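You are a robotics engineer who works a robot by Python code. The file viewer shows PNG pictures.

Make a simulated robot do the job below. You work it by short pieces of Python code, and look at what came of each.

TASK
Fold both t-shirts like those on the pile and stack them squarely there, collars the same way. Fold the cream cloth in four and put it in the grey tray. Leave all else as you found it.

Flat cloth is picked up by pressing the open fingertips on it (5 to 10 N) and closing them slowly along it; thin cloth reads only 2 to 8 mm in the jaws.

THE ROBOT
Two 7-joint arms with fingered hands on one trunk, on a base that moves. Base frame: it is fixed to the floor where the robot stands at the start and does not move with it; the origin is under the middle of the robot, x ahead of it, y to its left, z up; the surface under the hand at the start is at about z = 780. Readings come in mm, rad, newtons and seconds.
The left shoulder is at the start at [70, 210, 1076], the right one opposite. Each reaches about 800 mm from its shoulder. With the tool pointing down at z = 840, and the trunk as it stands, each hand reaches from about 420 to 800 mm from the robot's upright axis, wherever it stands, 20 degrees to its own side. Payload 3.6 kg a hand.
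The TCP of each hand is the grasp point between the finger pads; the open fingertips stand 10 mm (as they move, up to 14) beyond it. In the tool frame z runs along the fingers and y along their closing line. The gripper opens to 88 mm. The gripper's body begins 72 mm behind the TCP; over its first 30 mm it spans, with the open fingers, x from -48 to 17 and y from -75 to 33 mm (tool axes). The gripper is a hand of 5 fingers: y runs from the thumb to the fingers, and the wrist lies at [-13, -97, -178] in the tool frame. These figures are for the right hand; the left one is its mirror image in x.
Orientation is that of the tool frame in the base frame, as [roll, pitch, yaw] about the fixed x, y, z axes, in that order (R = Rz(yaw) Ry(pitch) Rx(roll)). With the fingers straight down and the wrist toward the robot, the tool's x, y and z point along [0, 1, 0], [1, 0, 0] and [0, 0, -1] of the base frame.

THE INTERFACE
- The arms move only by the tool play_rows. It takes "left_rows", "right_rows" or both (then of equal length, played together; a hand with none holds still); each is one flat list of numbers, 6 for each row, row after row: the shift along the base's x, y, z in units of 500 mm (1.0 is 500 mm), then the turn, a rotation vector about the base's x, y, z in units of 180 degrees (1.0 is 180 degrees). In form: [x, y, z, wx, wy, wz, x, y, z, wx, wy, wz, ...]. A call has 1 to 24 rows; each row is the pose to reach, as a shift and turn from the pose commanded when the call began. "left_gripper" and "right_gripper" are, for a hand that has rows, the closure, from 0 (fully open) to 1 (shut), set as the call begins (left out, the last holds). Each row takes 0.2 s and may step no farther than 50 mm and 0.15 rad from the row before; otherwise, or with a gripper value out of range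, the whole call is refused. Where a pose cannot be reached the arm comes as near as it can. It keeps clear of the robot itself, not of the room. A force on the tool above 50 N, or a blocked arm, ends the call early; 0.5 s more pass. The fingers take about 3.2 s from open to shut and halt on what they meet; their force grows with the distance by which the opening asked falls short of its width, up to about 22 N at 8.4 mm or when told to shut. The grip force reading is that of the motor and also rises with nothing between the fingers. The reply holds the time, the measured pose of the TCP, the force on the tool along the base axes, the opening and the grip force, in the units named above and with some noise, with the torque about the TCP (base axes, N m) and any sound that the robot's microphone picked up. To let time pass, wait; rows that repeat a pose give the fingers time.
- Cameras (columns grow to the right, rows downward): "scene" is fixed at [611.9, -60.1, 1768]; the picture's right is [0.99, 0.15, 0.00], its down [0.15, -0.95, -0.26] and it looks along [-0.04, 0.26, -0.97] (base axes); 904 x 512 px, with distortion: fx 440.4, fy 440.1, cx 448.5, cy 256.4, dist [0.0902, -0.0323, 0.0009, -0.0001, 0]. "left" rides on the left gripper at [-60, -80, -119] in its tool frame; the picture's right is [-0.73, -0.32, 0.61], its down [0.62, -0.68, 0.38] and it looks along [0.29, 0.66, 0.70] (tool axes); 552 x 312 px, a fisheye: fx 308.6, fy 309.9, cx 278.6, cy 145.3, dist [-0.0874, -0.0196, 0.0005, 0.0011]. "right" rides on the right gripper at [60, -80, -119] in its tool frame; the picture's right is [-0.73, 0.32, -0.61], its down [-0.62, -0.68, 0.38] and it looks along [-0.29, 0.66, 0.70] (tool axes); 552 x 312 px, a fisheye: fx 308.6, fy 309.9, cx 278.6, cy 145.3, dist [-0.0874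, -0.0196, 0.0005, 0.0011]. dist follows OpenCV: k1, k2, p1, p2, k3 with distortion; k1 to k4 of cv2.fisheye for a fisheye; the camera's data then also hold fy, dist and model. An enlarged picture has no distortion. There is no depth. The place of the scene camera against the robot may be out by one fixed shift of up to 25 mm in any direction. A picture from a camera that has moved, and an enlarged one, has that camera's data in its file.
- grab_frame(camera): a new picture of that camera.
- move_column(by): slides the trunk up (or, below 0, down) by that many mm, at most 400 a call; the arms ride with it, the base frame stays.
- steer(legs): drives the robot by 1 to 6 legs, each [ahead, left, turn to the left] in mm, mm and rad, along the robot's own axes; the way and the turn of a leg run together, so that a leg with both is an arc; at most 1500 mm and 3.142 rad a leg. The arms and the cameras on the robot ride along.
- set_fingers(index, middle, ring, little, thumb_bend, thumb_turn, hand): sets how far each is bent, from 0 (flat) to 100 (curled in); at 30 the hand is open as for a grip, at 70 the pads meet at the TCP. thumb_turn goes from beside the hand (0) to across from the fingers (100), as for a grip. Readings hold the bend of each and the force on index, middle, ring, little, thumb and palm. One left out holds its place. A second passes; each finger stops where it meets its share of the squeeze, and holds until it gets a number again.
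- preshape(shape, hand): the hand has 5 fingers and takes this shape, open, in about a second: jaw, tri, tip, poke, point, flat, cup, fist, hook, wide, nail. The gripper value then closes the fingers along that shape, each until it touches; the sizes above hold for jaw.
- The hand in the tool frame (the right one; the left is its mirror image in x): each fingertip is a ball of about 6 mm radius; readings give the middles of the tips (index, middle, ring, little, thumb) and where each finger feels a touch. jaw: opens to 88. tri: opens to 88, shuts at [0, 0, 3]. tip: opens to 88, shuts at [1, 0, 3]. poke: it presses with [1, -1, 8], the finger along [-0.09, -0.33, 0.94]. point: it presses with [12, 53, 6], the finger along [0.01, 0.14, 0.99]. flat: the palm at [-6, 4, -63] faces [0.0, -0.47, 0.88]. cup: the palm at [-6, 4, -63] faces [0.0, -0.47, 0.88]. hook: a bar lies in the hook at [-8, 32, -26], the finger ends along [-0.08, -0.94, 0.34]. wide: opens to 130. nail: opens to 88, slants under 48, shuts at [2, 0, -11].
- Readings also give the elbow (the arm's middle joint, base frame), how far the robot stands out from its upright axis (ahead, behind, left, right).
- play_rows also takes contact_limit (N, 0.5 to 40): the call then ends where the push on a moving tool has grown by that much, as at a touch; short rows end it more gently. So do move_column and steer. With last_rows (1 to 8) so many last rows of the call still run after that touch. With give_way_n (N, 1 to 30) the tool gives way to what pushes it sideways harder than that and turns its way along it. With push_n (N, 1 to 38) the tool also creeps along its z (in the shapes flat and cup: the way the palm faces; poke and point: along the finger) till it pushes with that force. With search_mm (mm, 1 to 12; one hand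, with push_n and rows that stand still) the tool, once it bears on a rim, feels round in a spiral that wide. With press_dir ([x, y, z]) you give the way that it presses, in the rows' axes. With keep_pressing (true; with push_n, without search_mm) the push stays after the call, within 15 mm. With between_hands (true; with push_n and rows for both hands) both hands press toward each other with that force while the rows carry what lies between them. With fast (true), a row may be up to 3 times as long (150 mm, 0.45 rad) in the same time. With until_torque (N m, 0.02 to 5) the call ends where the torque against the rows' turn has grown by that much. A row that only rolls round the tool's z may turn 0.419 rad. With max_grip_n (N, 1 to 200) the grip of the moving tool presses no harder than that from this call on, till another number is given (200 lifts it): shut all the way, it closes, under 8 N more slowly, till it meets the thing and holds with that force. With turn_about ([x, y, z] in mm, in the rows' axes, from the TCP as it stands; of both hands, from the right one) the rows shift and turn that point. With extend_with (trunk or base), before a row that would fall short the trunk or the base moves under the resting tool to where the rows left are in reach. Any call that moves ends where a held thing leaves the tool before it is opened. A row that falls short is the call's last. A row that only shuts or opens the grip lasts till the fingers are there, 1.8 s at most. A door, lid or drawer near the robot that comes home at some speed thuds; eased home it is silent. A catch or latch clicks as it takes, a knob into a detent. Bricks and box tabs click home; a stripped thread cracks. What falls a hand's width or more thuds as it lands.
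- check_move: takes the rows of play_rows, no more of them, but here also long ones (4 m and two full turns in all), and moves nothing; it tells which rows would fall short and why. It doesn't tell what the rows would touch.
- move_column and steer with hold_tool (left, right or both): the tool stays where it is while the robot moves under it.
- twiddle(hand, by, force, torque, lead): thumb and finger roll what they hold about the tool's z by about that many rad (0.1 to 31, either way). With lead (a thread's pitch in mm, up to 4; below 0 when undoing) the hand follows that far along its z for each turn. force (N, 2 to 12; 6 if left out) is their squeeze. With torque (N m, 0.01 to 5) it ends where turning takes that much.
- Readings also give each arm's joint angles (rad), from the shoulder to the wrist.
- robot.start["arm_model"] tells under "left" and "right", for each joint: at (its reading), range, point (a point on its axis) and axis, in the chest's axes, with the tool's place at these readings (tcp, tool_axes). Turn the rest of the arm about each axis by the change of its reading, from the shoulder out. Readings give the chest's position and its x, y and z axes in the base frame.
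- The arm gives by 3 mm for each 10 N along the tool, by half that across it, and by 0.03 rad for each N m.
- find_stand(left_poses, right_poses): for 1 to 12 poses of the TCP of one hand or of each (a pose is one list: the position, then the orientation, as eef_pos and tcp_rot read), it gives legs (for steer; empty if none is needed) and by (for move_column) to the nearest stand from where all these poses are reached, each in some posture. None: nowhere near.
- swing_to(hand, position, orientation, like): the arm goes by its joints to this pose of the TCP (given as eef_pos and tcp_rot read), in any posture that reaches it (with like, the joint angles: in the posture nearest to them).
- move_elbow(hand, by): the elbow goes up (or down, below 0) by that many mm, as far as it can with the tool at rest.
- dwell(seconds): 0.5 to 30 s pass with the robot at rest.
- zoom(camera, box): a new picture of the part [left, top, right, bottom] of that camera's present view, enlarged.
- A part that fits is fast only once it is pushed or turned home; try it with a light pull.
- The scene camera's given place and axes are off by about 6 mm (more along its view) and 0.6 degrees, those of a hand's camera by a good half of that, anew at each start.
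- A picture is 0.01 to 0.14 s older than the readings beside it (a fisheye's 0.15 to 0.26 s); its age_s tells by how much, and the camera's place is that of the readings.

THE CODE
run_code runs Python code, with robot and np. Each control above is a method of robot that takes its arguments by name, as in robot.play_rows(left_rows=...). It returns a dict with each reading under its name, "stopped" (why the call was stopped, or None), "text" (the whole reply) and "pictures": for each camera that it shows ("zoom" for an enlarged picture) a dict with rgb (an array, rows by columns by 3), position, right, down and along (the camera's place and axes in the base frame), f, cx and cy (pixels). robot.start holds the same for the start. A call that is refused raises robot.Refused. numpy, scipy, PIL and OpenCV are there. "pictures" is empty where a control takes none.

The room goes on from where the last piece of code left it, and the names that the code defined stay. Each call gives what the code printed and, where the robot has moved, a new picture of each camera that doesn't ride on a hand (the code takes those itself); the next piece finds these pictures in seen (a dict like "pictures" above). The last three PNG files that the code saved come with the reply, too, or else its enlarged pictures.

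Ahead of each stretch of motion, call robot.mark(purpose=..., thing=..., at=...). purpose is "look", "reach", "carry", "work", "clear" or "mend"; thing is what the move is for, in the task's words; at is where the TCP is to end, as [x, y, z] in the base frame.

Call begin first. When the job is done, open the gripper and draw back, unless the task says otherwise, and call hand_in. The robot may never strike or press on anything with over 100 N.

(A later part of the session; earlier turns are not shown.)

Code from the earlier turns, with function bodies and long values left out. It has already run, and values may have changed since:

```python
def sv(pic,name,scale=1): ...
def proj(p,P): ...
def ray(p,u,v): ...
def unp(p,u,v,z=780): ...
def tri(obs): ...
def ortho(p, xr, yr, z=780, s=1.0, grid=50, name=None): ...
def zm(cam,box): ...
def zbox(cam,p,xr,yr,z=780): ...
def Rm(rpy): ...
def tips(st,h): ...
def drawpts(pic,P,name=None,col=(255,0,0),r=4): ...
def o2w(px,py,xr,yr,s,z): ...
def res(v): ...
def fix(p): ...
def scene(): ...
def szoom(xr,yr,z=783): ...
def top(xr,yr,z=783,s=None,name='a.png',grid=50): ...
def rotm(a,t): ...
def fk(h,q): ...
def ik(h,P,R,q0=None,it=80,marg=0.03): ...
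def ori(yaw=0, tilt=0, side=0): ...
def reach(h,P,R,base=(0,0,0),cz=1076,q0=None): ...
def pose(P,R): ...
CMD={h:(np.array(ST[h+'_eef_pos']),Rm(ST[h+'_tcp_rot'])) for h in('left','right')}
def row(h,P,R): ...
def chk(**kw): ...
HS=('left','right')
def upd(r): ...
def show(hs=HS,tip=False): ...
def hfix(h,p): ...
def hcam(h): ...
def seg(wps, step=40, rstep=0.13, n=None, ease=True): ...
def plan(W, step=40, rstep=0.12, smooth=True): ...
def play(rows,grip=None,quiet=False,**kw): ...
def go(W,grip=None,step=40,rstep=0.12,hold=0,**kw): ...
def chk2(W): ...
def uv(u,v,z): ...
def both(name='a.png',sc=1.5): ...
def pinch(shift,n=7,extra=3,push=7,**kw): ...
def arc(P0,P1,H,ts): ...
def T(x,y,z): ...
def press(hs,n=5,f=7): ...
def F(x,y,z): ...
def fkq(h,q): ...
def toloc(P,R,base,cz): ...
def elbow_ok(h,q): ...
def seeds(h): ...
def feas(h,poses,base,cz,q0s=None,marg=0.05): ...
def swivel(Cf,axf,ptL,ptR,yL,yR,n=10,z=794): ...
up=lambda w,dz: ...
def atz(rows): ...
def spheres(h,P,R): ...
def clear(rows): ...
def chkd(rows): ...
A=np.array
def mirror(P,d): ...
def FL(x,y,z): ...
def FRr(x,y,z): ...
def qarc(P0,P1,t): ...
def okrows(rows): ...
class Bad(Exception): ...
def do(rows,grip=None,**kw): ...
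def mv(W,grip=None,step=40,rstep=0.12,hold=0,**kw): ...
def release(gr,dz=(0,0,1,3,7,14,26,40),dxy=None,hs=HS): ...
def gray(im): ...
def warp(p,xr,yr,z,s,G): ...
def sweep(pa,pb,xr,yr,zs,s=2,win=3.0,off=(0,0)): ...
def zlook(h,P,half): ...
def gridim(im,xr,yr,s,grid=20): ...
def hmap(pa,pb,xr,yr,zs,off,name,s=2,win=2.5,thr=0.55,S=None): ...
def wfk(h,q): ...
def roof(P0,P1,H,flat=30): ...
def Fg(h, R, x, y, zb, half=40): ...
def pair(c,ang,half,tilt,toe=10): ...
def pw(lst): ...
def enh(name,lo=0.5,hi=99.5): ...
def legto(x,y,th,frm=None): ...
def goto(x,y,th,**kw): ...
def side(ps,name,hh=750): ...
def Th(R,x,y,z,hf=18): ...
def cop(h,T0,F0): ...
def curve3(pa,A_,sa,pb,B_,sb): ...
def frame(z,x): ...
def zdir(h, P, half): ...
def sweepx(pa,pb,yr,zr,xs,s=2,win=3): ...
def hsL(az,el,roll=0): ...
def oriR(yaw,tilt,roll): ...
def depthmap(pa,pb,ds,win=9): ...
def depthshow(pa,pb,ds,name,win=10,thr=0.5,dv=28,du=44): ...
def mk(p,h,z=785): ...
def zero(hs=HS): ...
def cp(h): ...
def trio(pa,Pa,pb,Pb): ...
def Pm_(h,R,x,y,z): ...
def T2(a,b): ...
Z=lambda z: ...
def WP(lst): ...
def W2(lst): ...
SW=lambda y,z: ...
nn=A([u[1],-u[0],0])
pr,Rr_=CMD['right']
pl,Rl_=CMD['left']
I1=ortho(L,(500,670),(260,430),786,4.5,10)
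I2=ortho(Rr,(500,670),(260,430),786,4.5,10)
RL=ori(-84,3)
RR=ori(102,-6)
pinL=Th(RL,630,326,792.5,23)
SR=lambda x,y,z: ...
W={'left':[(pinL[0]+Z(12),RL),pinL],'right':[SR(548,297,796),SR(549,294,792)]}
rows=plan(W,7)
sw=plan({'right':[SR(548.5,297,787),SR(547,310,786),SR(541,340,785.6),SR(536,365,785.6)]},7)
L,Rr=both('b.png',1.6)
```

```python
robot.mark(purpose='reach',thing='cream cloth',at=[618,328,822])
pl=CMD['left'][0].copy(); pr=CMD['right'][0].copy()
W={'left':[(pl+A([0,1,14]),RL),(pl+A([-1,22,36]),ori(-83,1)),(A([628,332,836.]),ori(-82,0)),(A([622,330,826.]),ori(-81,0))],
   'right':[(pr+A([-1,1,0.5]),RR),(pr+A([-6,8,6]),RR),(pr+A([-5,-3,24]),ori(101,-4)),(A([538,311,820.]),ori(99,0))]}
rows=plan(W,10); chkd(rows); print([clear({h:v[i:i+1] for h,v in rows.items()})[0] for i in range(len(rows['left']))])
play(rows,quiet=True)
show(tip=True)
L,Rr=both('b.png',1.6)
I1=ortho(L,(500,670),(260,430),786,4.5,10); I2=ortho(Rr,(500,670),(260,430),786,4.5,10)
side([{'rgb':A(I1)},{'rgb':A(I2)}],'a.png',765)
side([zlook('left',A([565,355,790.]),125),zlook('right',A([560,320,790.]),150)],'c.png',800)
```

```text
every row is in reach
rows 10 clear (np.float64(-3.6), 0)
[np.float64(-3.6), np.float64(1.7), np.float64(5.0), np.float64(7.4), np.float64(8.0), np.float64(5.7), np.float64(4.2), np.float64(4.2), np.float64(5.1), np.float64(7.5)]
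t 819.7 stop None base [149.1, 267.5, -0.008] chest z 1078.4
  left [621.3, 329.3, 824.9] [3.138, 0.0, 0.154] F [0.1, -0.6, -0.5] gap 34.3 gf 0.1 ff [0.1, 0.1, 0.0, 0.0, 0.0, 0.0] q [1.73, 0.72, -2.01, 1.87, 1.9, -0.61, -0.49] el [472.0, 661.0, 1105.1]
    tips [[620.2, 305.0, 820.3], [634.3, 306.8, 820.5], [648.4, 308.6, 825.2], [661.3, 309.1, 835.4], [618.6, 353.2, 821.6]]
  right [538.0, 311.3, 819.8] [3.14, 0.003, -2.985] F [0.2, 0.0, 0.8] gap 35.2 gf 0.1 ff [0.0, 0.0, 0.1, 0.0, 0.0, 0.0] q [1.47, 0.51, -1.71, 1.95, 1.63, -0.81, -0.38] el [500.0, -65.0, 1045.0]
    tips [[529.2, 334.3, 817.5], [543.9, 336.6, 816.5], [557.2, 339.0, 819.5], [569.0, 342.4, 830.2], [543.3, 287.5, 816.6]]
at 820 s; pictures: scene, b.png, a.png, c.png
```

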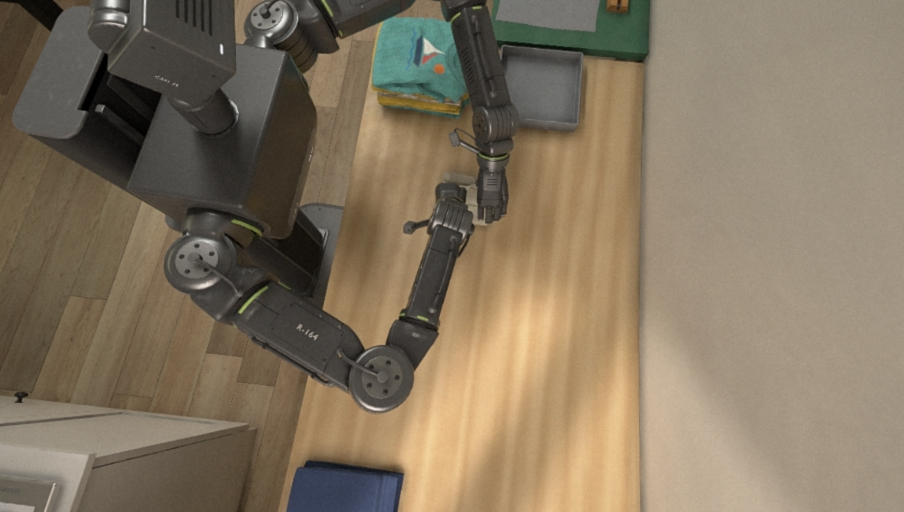

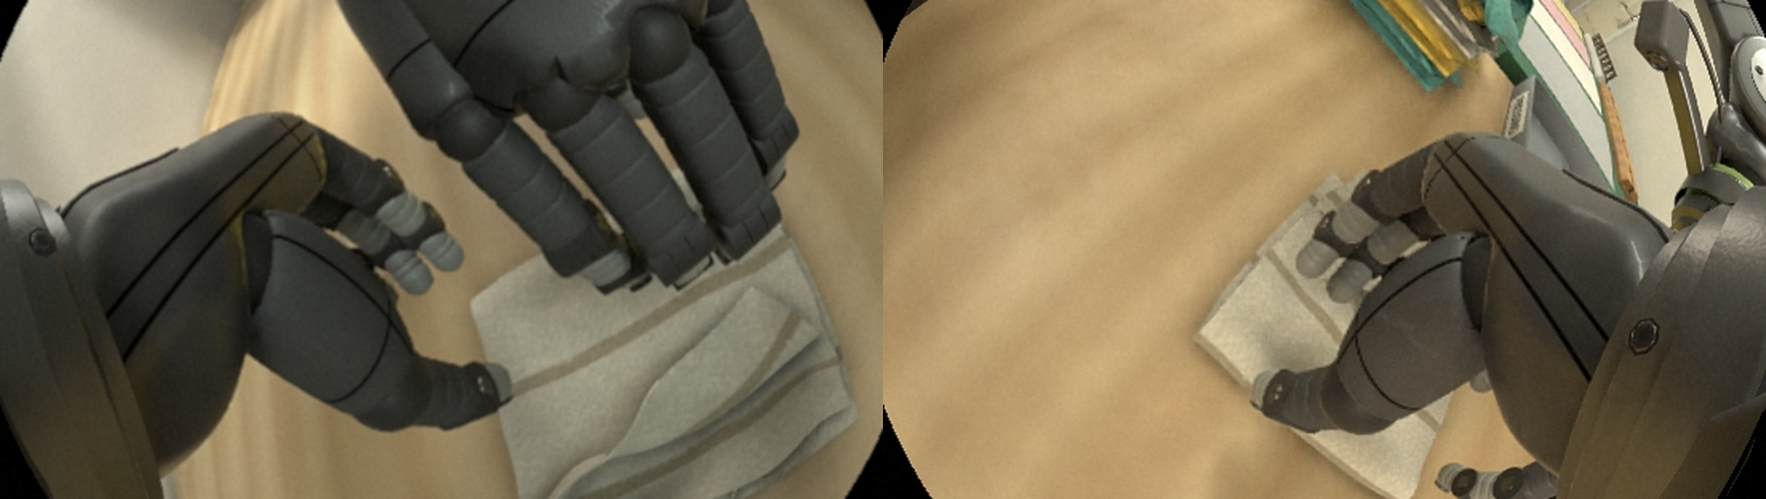

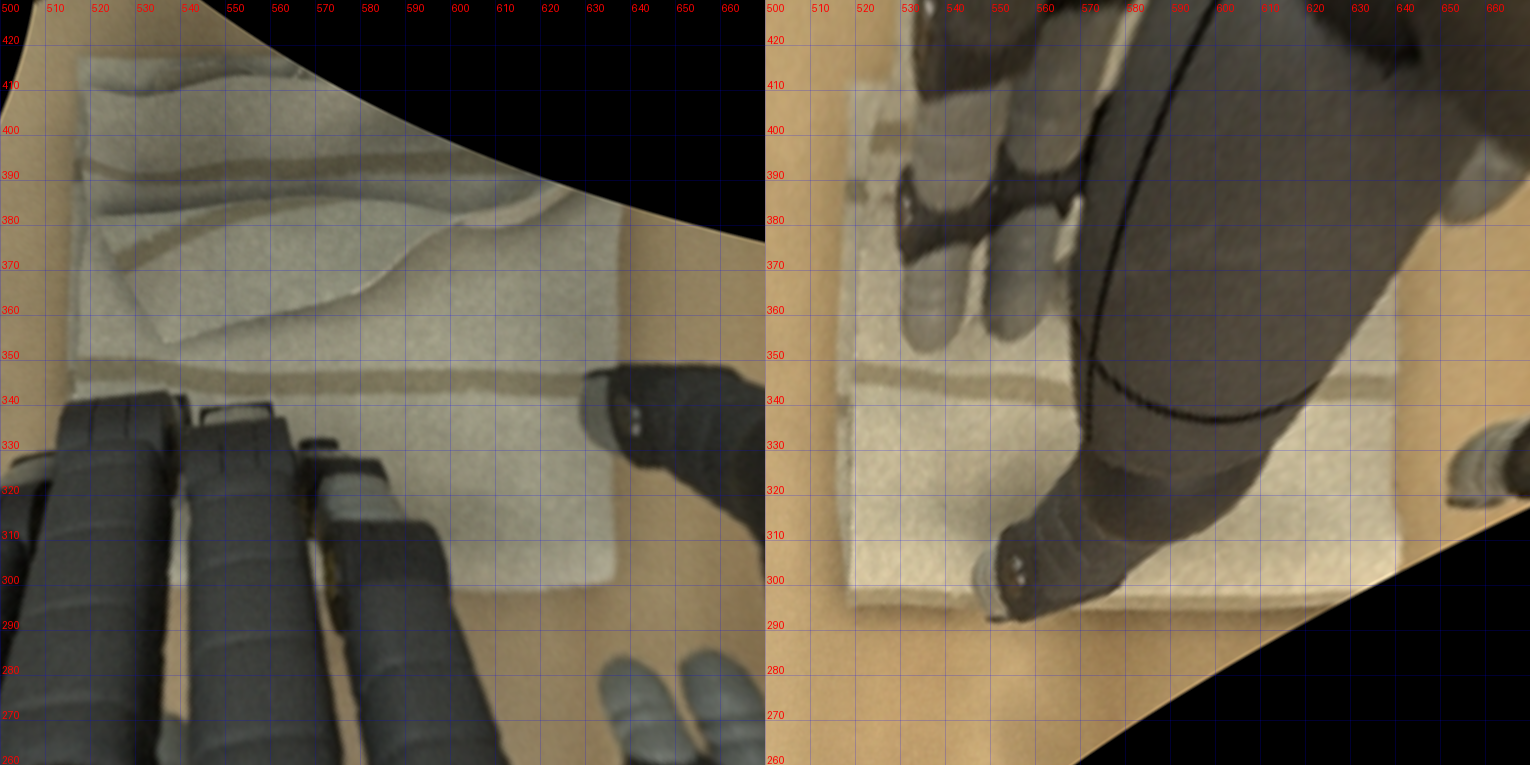

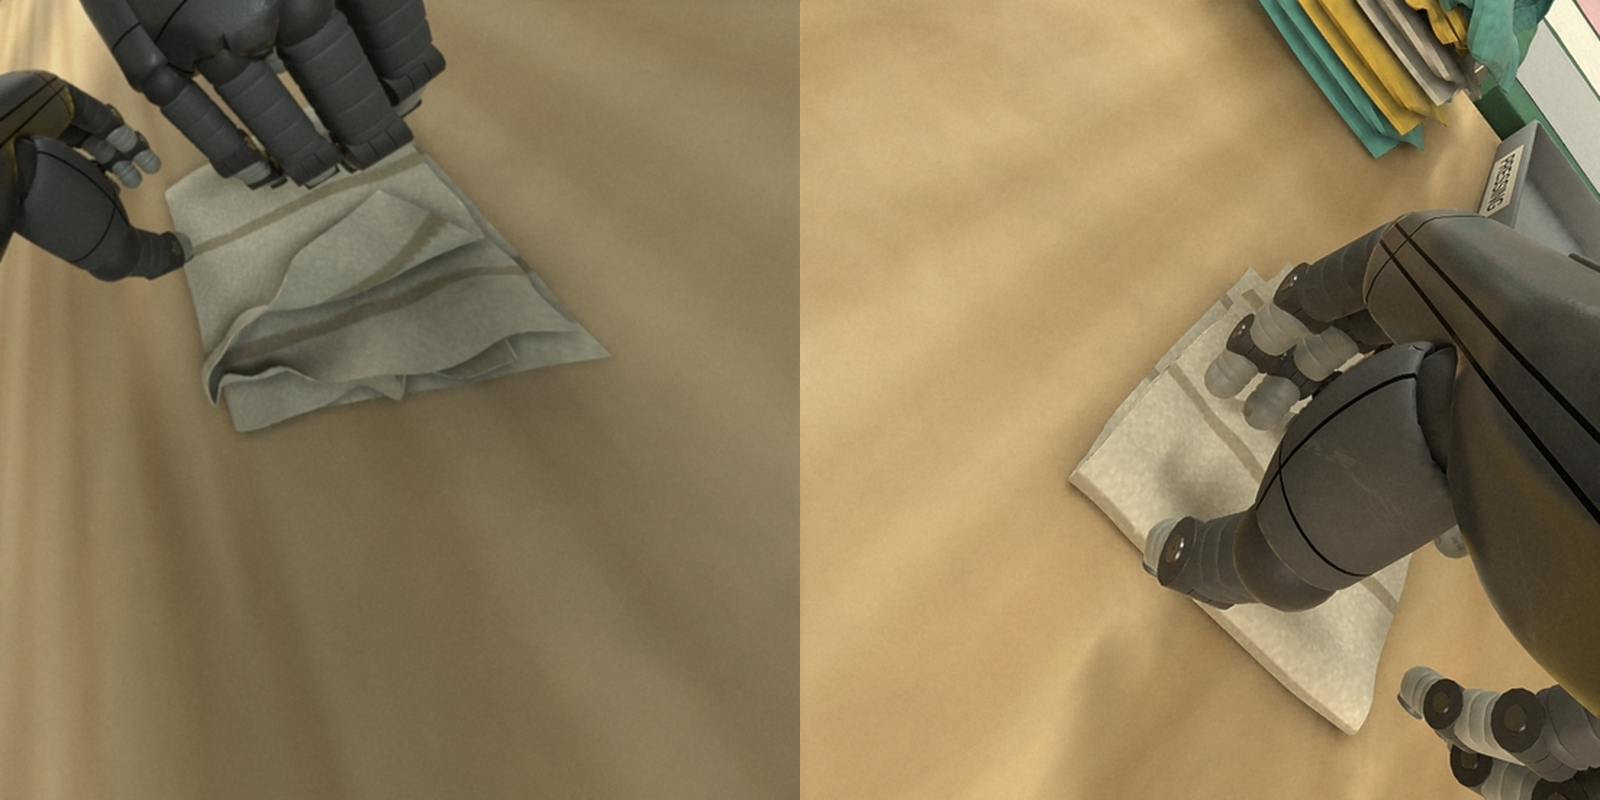

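```python
robot.mark(purpose='reach',thing='cream cloth',at=[613,329,792])
YW=90.5
PR=A([532,328,0.]); PL=A([613,329,0.])
RR=ori(YW,0); RL=ori(YW-180,0.4)
W={'right':[(PR+A([1,-4,812]),ori(93,0)),(PR+Z(804),RR)],'left':[(PL+A([3,0,814]),ori(-86,0.3)),(PL+Z(804),RL)]}
rows=plan(W,8); chkd(rows)
play(rows,quiet=True); zero()
play(plan({'right':[(PR+Z(795),RR)],'left':[(PL+Z(795),RL)]},5),quiet=True)
press(HS,5,8.5)
show(tip=True); print([cp(h) for h in HS])
side([zlook('left',CMD['left'][0]-nn*25,120),zlook('right',CMD['right'][0]+nn*20,130)],'a.png',800)
```

```text
every row is in reach
rows 4 clear (np.float64(0.7), 3)
t 823.7 stop None base [149.1, 267.5, -0.008] chest z 1078.5
  left [613.3, 328.9, 791.9] [3.131, 0.0, 0.011] F [0.7, 0.0, 8.4] gap 35.8 gf 0.1 ff [0.1, 0.0, 0.0, 0.0, 0.0, 0.0] q [1.6, 0.7, -1.95, 1.8, 1.96, -0.65, -0.74] el [476.0, 658.0, 1074.0]
    tips [[608.4, 305.0, 789.4], [623.1, 305.2, 789.5], [637.2, 304.6, 792.4], [650.0, 303.3, 802.6], [614.0, 352.9, 788.4]]
  right [531.5, 328.7, 792.2] [3.136, 0.005, -3.129] F [0.4, 0.2, 8.5] gap 35.6 gf 0.0 ff [0.0, 0.1, 0.0, 0.0, 0.1, 0.0] q [1.43, 0.46, -1.77, 1.97, 1.38, -0.73, -0.07] el [503.0, -53.0, 1031.0]
    tips [[526.1, 352.7, 790.0], [541.0, 352.7, 789.5], [554.5, 353.4, 792.1], [566.6, 355.0, 802.8], [531.7, 303.2, 790.0]]
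left centre of pressure (tool x,y) 0.0 10.5 F [ 1.   0.1 -8.5] T [-0.09   0.009 -0.01 ]
right centre of pressure (tool x,y) 14.5 17.2 F [-0.6  0.6 -7.9] T [-0.142  0.109 -0.049]
[np.float64(10.497892856823647), np.float64(17.198414668204258)]
at 824 s; pictures: scene, a.png
```

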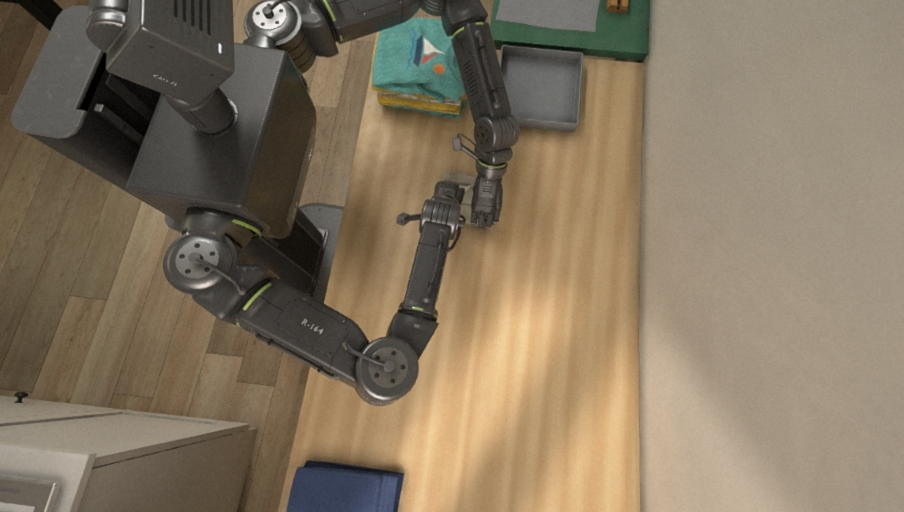

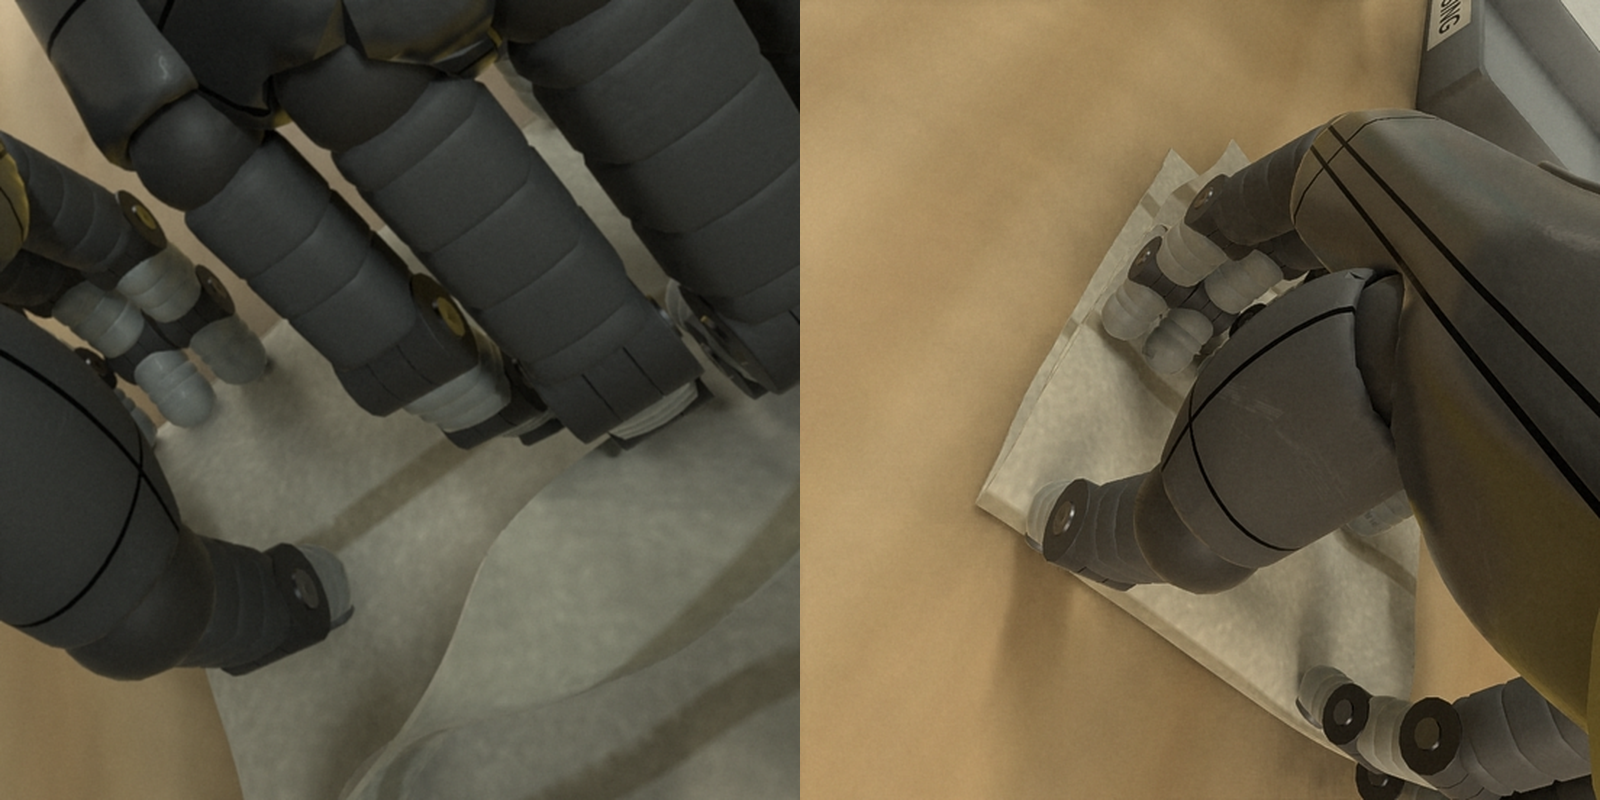

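```python
play({'right':[(CMD['right'][0],ori(YW,0.95))]*4,'left':[(CMD['left'][0],ori(YW-180,1.25))]*4},push_n=8.5,quiet=True)
show(tip=True); print([cp(h) for h in HS])
```

```text
t 825.1 stop None base [149.1, 267.5, -0.008] chest z 1078.4
  left [613.2, 328.9, 791.7] [3.119, -0.003, 0.004] F [-0.9, 0.5, 8.5] gap 35.8 gf 0.1 ff [0.0, 0.1, 0.0, 0.0, 0.1, 0.0] q [1.58, 0.71, -1.94, 1.8, 1.97, -0.65, -0.76] el [475.0, 659.0, 1071.0]
    tips [[607.6, 304.9, 787.9], [623.5, 304.5, 789.8], [636.9, 304.4, 792.5], [649.7, 303.2, 802.8], [614.1, 352.8, 788.0]]
  right [531.5, 328.8, 791.8] [3.124, -0.004, -3.138] F [0.4, 0.3, 6.9] gap 32.8 gf 2.2 ff [0.0, 0.0, 0.0, 0.0, 0.1, 0.0] q [1.42, 0.47, -1.76, 1.97, 1.39, -0.72, -0.07] el [502.0, -54.9, 1029.0]
    tips [[525.9, 349.6, 789.9], [539.9, 351.0, 788.9], [554.3, 348.8, 791.2], [567.3, 350.1, 801.2], [531.5, 310.6, 789.9]]
left centre of pressure (tool x,y) -0.5 -0.9 F [-0.6 -0.3 -8.6] T [ 0.01  -0.009 -0.019]
right centre of pressure (tool x,y) 11.9 24.3 F [-0.6  0.8 -6.3] T [-0.16  0.07  0.01]
[np.float64(-0.8751851948536084), np.float64(24.31370967901493)]
at 825 s; pictures: scene
```

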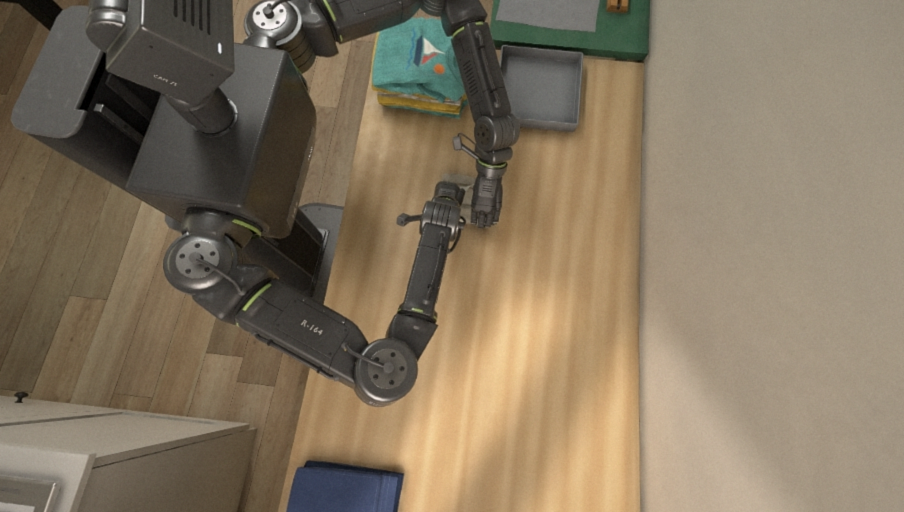

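```python
side([zlook('left',CMD['left'][0]-nn*25,120),zlook('right',CMD['right'][0],100)],'a.png',800)
r=robot.grab_frame(camera='right'); print([k for k in r.keys()][:40]); print(r['text'][:1500])
```

```text
['stopped', 'text', 'taken', 'pictures']
taken
at 825 s; pictures: a.png
```

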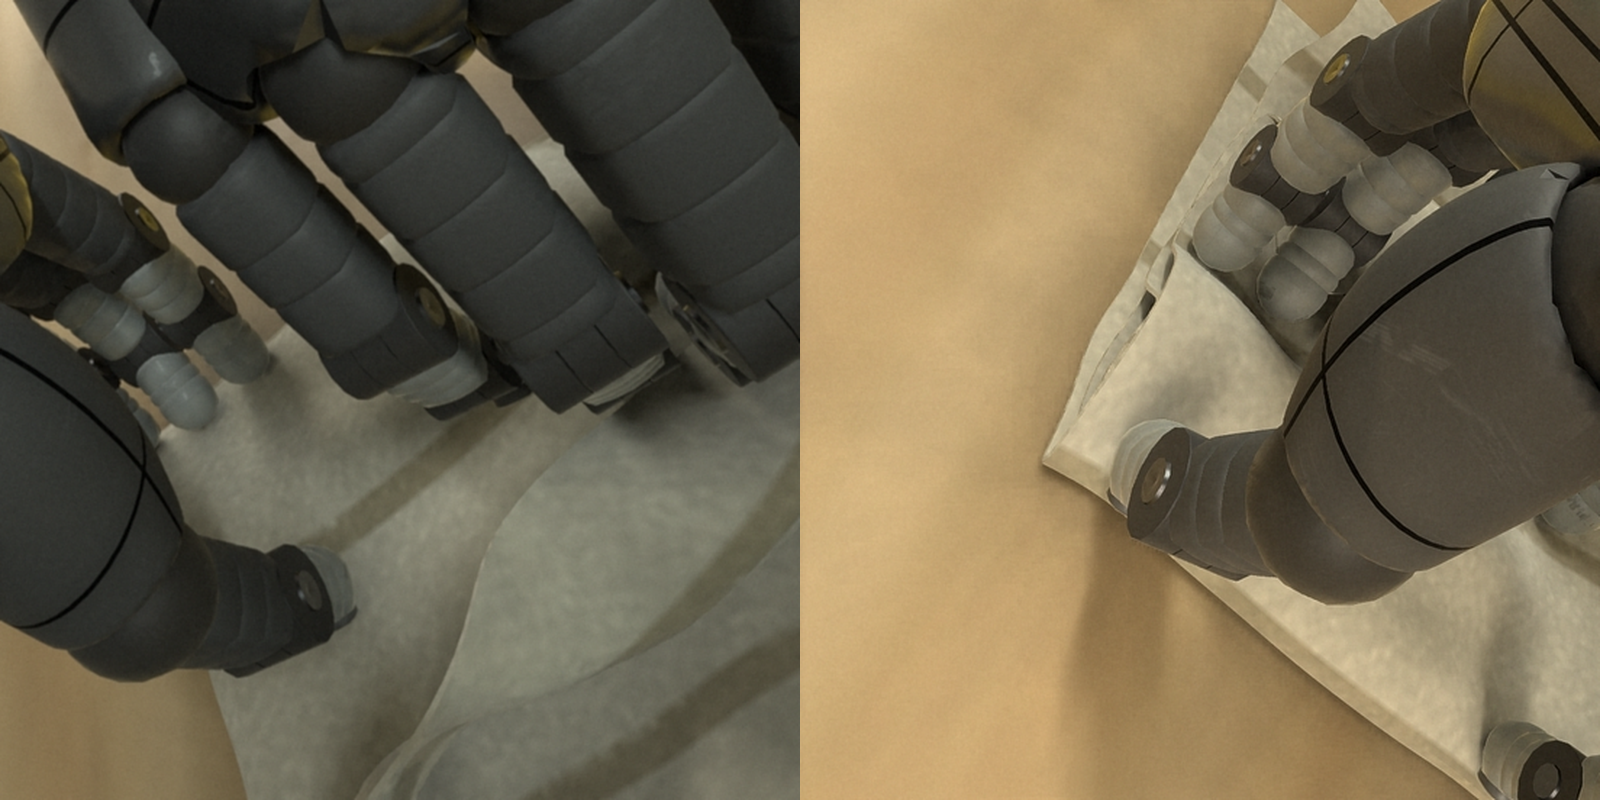

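```python
play({'right':[(CMD['right'][0],ori(YW,2.0))]*3,'left':[(CMD['left'][0],ori(YW-180,1.8))]*3},push_n=9,quiet=True)
show(tip=True); print([cp(h) for h in HS])
```

```text
t 826.5 stop None base [149.1, 267.5, -0.008] chest z 1078.5
  left [613.1, 328.9, 791.7] [3.117, -0.005, 0.014] F [-1.1, 0.7, 8.3] gap 36.5 gf 0.1 ff [0.0, 0.1, 0.0, 0.0, 0.0, 0.0] q [1.59, 0.71, -1.95, 1.8, 1.96, -0.64, -0.74] el [474.0, 660.0, 1072.0]
    tips [[608.0, 304.5, 790.0], [622.0, 305.3, 789.2], [637.0, 304.6, 792.6], [649.8, 303.6, 802.9], [613.8, 352.8, 787.9]]
  right [531.4, 328.8, 791.8] [3.11, 0.002, -3.131] F [0.7, -0.2, 9.6] gap 30.6 gf 0.4 ff [0.0, 0.0, 0.0, 0.1, 0.0, 0.0] q [1.41, 0.48, -1.76, 1.97, 1.39, -0.71, -0.09] el [501.0, -57.0, 1028.0]
    tips [[526.6, 349.2, 789.4], [540.2, 349.0, 789.6], [554.1, 343.3, 791.6], [567.9, 345.9, 802.8], [531.4, 308.8, 789.1]]
left centre of pressure (tool x,y) 3.3 -6.5 F [-0.7 -0.5 -8.4] T [ 0.06   0.021 -0.008]
right centre of pressure (tool x,y) 10.0 -6.0 F [-0.9  0.5 -9. ] T [ 0.049  0.081 -0.009]
[np.float64(-6.545639459597087), np.float64(-5.955538998793779)]
at 827 s; pictures: scene
```

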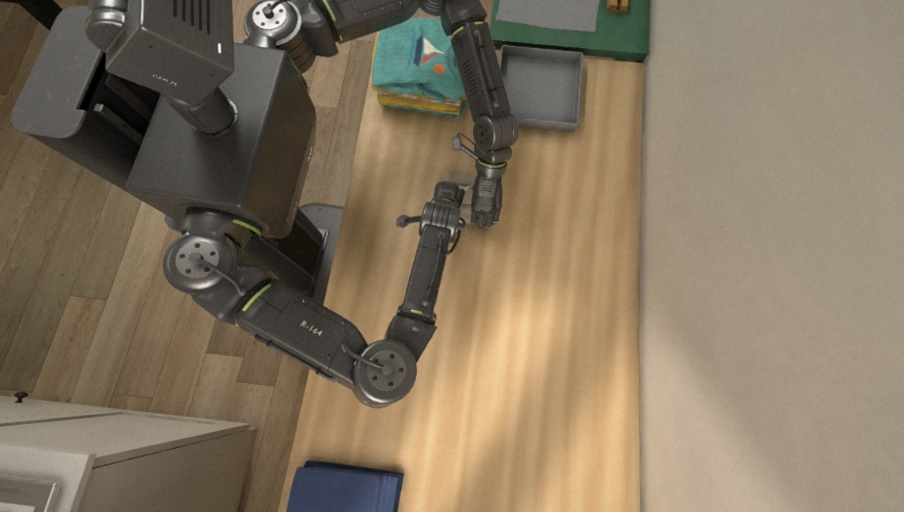

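```python
pr=CMD['right'][0].copy(); pl=CMD['left'][0].copy()
tr=list(np.linspace(2.2,3.0,7))+[3.0]*3; tl=list(np.linspace(1.9,2.7,7))+[2.7]*3
play({'right':[(pr,ori(YW,t)) for t in tr],'left':[(pl,ori(YW-180,t)) for t in tl]},grip={'left':1,'right':1},push_n=9,quiet=True)
show(tip=True); print([cp(h) for h in HS])
L,Rr=both('b.png',1.6)
side([zlook('left',CMD['left'][0]-nn*20,110),zlook('right',CMD['right'][0]+nn*20,130)],'a.png',800)
```

```text
t 829.4 stop None base [149.1, 267.5, -0.008] chest z 1078.4
  left [612.9, 328.7, 792.9] [3.088, 0.007, 0.01] F [-1.2, -1.3, 9.1] gap 0.0 gf 22.0 ff [0.0, 0.0, 0.0, 0.1, 0.1, 0.1] q [1.56, 0.73, -1.92, 1.79, 2.0, -0.65, -0.79] el [471.0, 664.0, 1066.0]
    tips [[608.2, 327.1, 789.9], [619.3, 326.8, 790.5], [636.7, 330.0, 791.1], [649.3, 330.5, 802.8], [612.1, 338.9, 789.8]]
  right [531.3, 328.9, 792.0] [3.086, 0.002, -3.128] F [1.3, -0.9, 9.3] gap 8.6 gf 22.2 ff [0.0, 0.0, 0.0, 0.1, 0.0, 0.0] q [1.4, 0.49, -1.76, 1.97, 1.39, -0.69, -0.11] el [499.0, -60.0, 1025.0]
    tips [[530.2, 340.7, 790.0], [541.9, 336.7, 790.2], [554.3, 335.2, 791.3], [566.6, 335.1, 802.8], [529.8, 326.9, 793.2]]
left centre of pressure (tool x,y) -2.2 -12.8 F [-1.   1.8 -9.1] T [ 0.1   -0.029  0.009]
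right centre of pressure (tool x,y) 15.9 11.6 F [-1.5 -0.  -8.7] T [-0.102  0.125 -0.095]
[np.float64(-12.763682086711336), np.float64(11.642714283408994)]
at 830 s; pictures: scene, b.png, a.png
```

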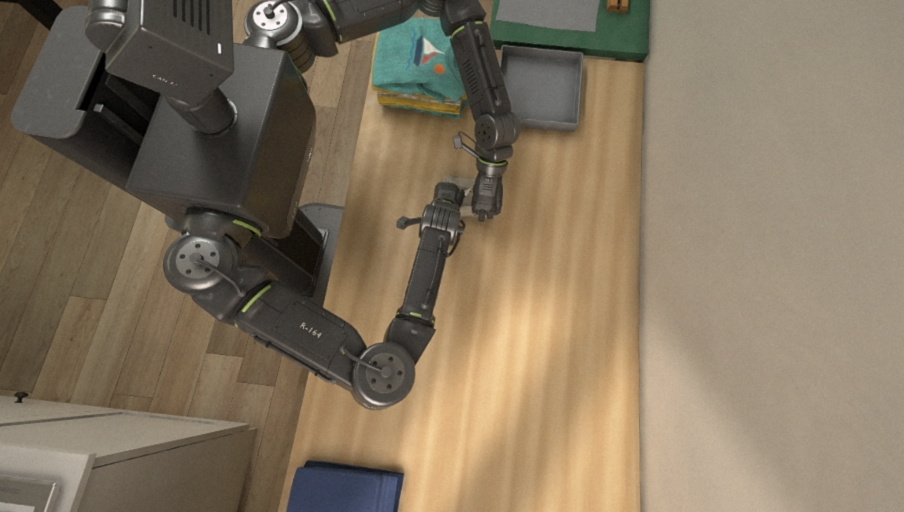

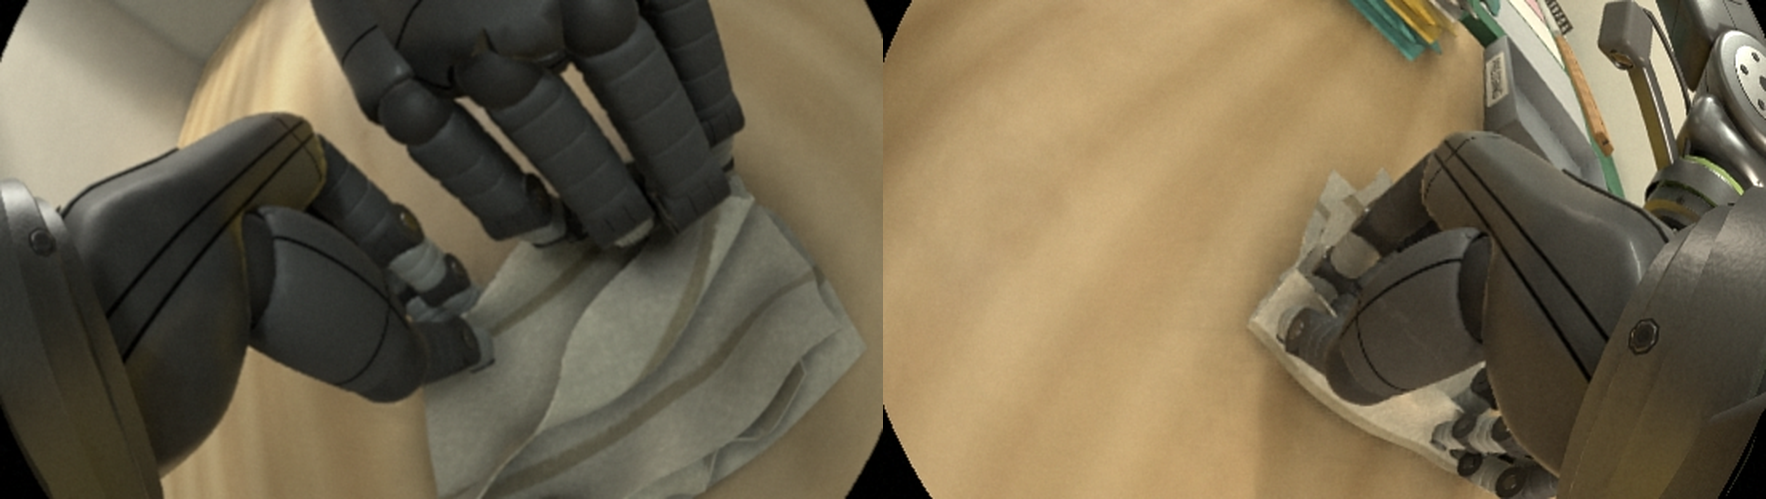

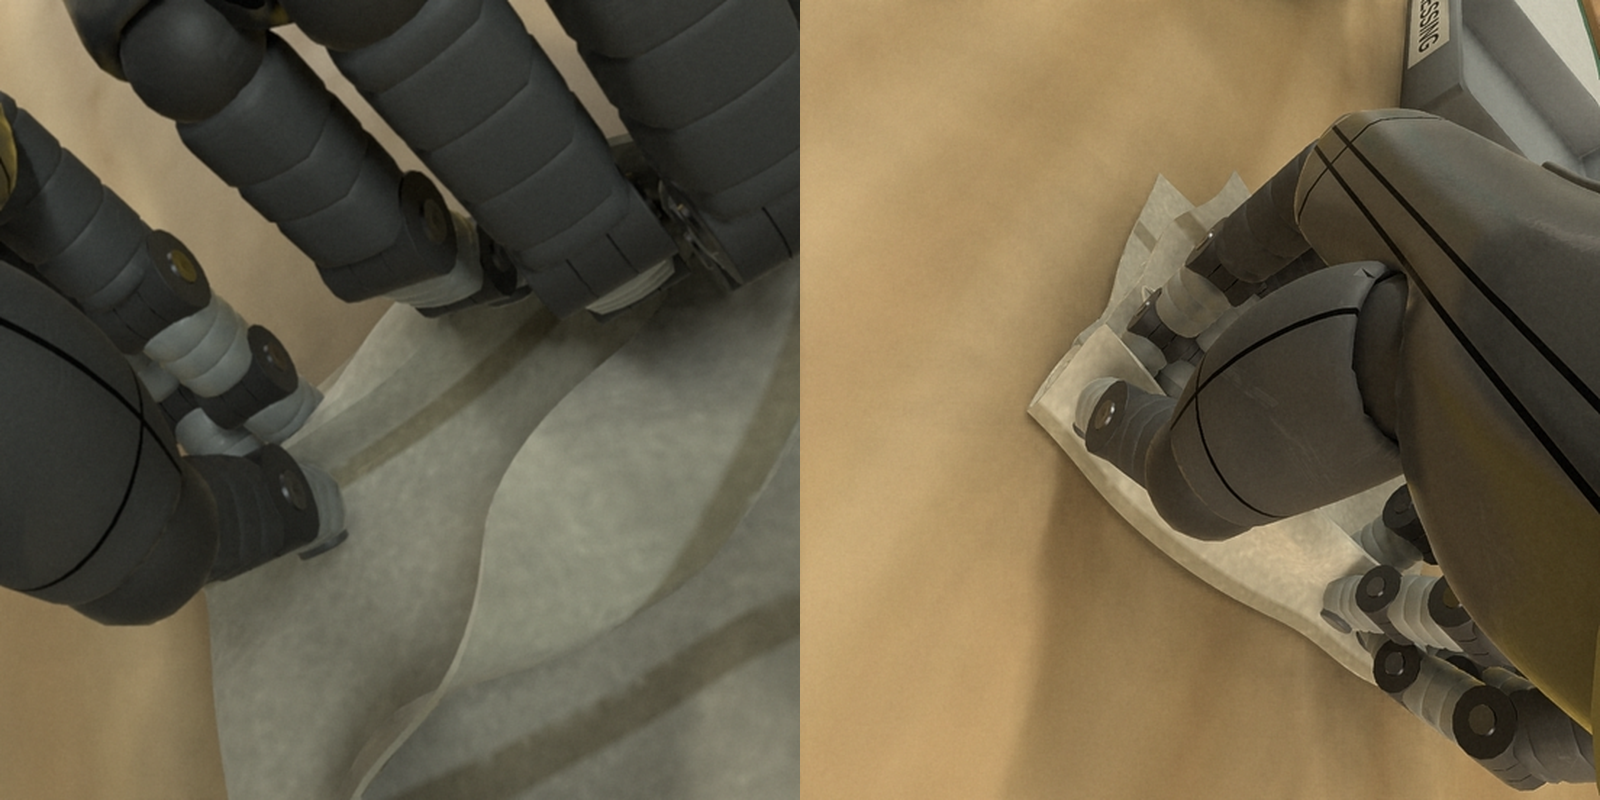

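```python
robot.mark(purpose='carry',thing='cream cloth',at=[613,345,835])
pr=CMD['right'][0].copy(); pl=CMD['left'][0].copy(); pr[2]=pl[2]=0
YW=90.5
def WP(lst): return {'right':[(pr+A([0,d,z]),ori(YW,t)) for d,z,t in lst],'left':[(pl+A([0,d,z]),ori(YW-180,t)) for d,z,t in lst]}
play(plan(WP([(0,802,2.5),(5,820,1),(14,838,0)]),8),quiet=True)
show(tip=True)
L,Rr=both('b.png',1.6)
side([zlook('left',CMD['left'][0]-nn*40-Z(30)+A([0,20,0]),130),zlook('right',CMD['right'][0]+nn*10-Z(20),130)],'a.png',800)
```

```text
t 831.6 stop None base [149.1, 267.5, -0.008] chest z 1078.4
  left [612.9, 343.3, 833.7] [-3.14, 0.0, 0.005] F [-3.0, -1.4, -0.8] gap 0.0 gf 21.9 ff [0.1, 0.0, 0.0, 0.1, 0.0, 0.1] q [1.66, 0.77, -1.9, 1.85, 1.98, -0.76, -0.71] el [464.0, 673.0, 1091.0]
    tips [[607.2, 341.7, 830.0], [623.4, 341.6, 830.3], [636.7, 344.5, 832.1], [649.2, 344.4, 843.9], [612.1, 353.7, 831.1]]
  right [531.8, 342.8, 835.0] [-3.14, -0.004, 3.142] F [2.8, 0.0, 0.4] gap 4.0 gf 22.3 ff [0.0, 0.0, 0.1, 0.0, 0.1, 0.0] q [1.5, 0.43, -1.7, 1.98, 1.45, -0.81, -0.02] el [510.0, -43.0, 1053.0]
    tips [[527.4, 352.6, 831.1], [542.4, 349.7, 831.7], [556.2, 346.8, 834.2], [568.4, 346.3, 845.5], [527.6, 339.4, 835.6]]
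at 832 s; pictures: scene, b.png, a.png
```

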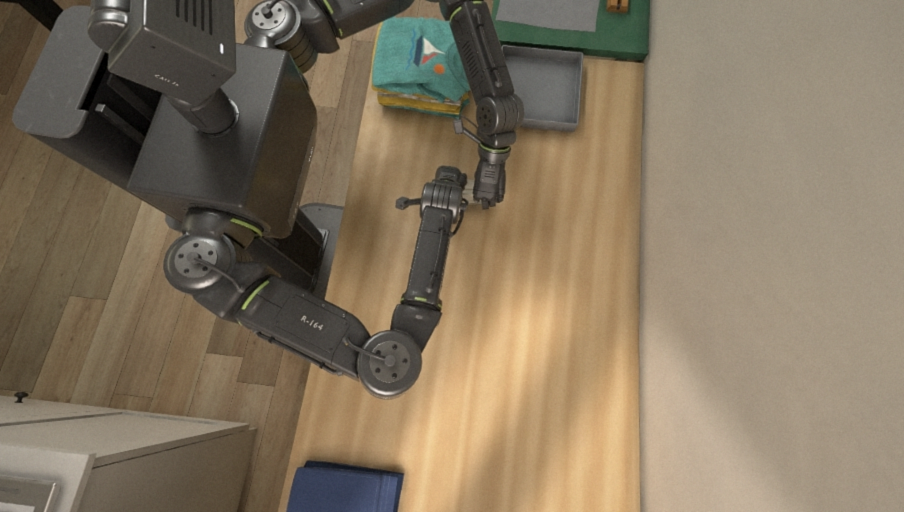

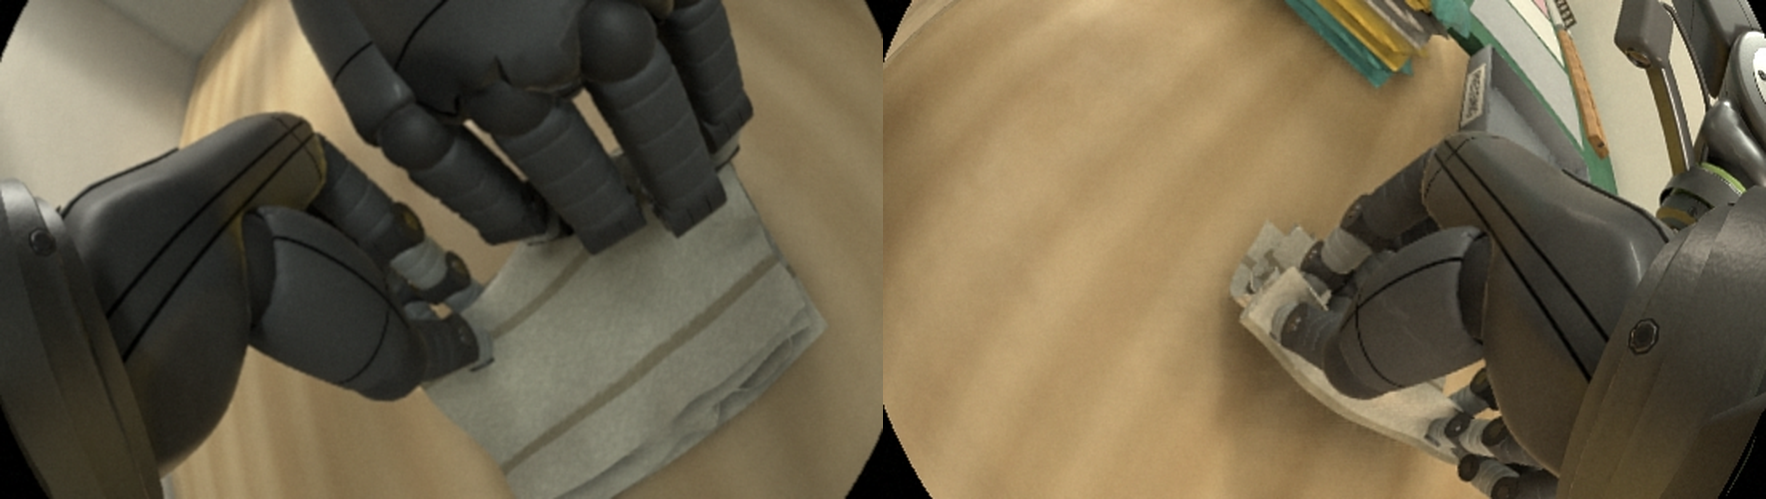

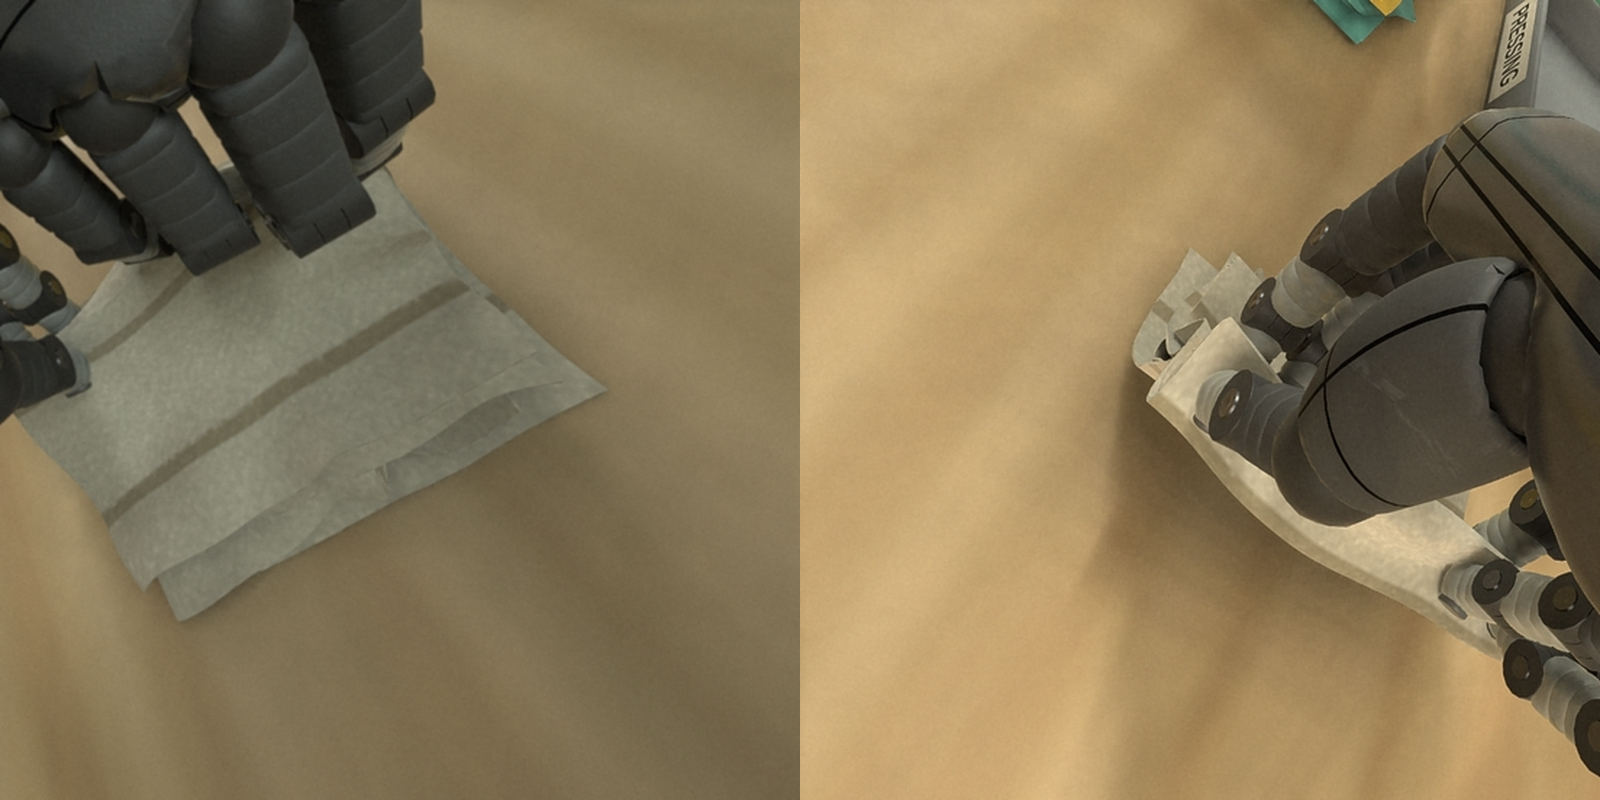

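```python
YW=91.5
def W3(lst,dy=0,sep=80): return {'right':[(A([x,y+dy,z],float),ori(YW,0)) for x,y,z in lst],'left':[(A([x+sep,y+dy+1.5,z-0.5],float),ori(YW-180,0)) for x,y,z in lst]}
up=[(532,362,868),(540,378,900),(590,395,928),(666,410,932)]
chkd(plan(W3(up),30))
lay=[(666,660,930),(664,722,890),(664,712,858),(665,690,835),(665,665,812),(666,647,797)]
a=W3(up[-1:]); b=W3(lay,-188)
chkd({h:a[h]+b[h] for h in HS})
top((560,860),(520,820),820,name='a.png',grid=20)
```

```text
every row is in reach
rows 8 clear (np.float64(-0.8), 1)
right hand would fall short: row 3 (row 3: joint 2 at its end (1 is at the shoulder); short by 4.0 mm and 0.0 rad; the last pose is in reach with the trunk moved by -250.0 mm; with extend_with the robot looks for a place from which the rows are in reach)
rows 7 clear (np.float64(-0.8), 0)
ortho a.png (560, 860) (520, 820) s 3.333
at 832 s; pictures: scene, a.png
```

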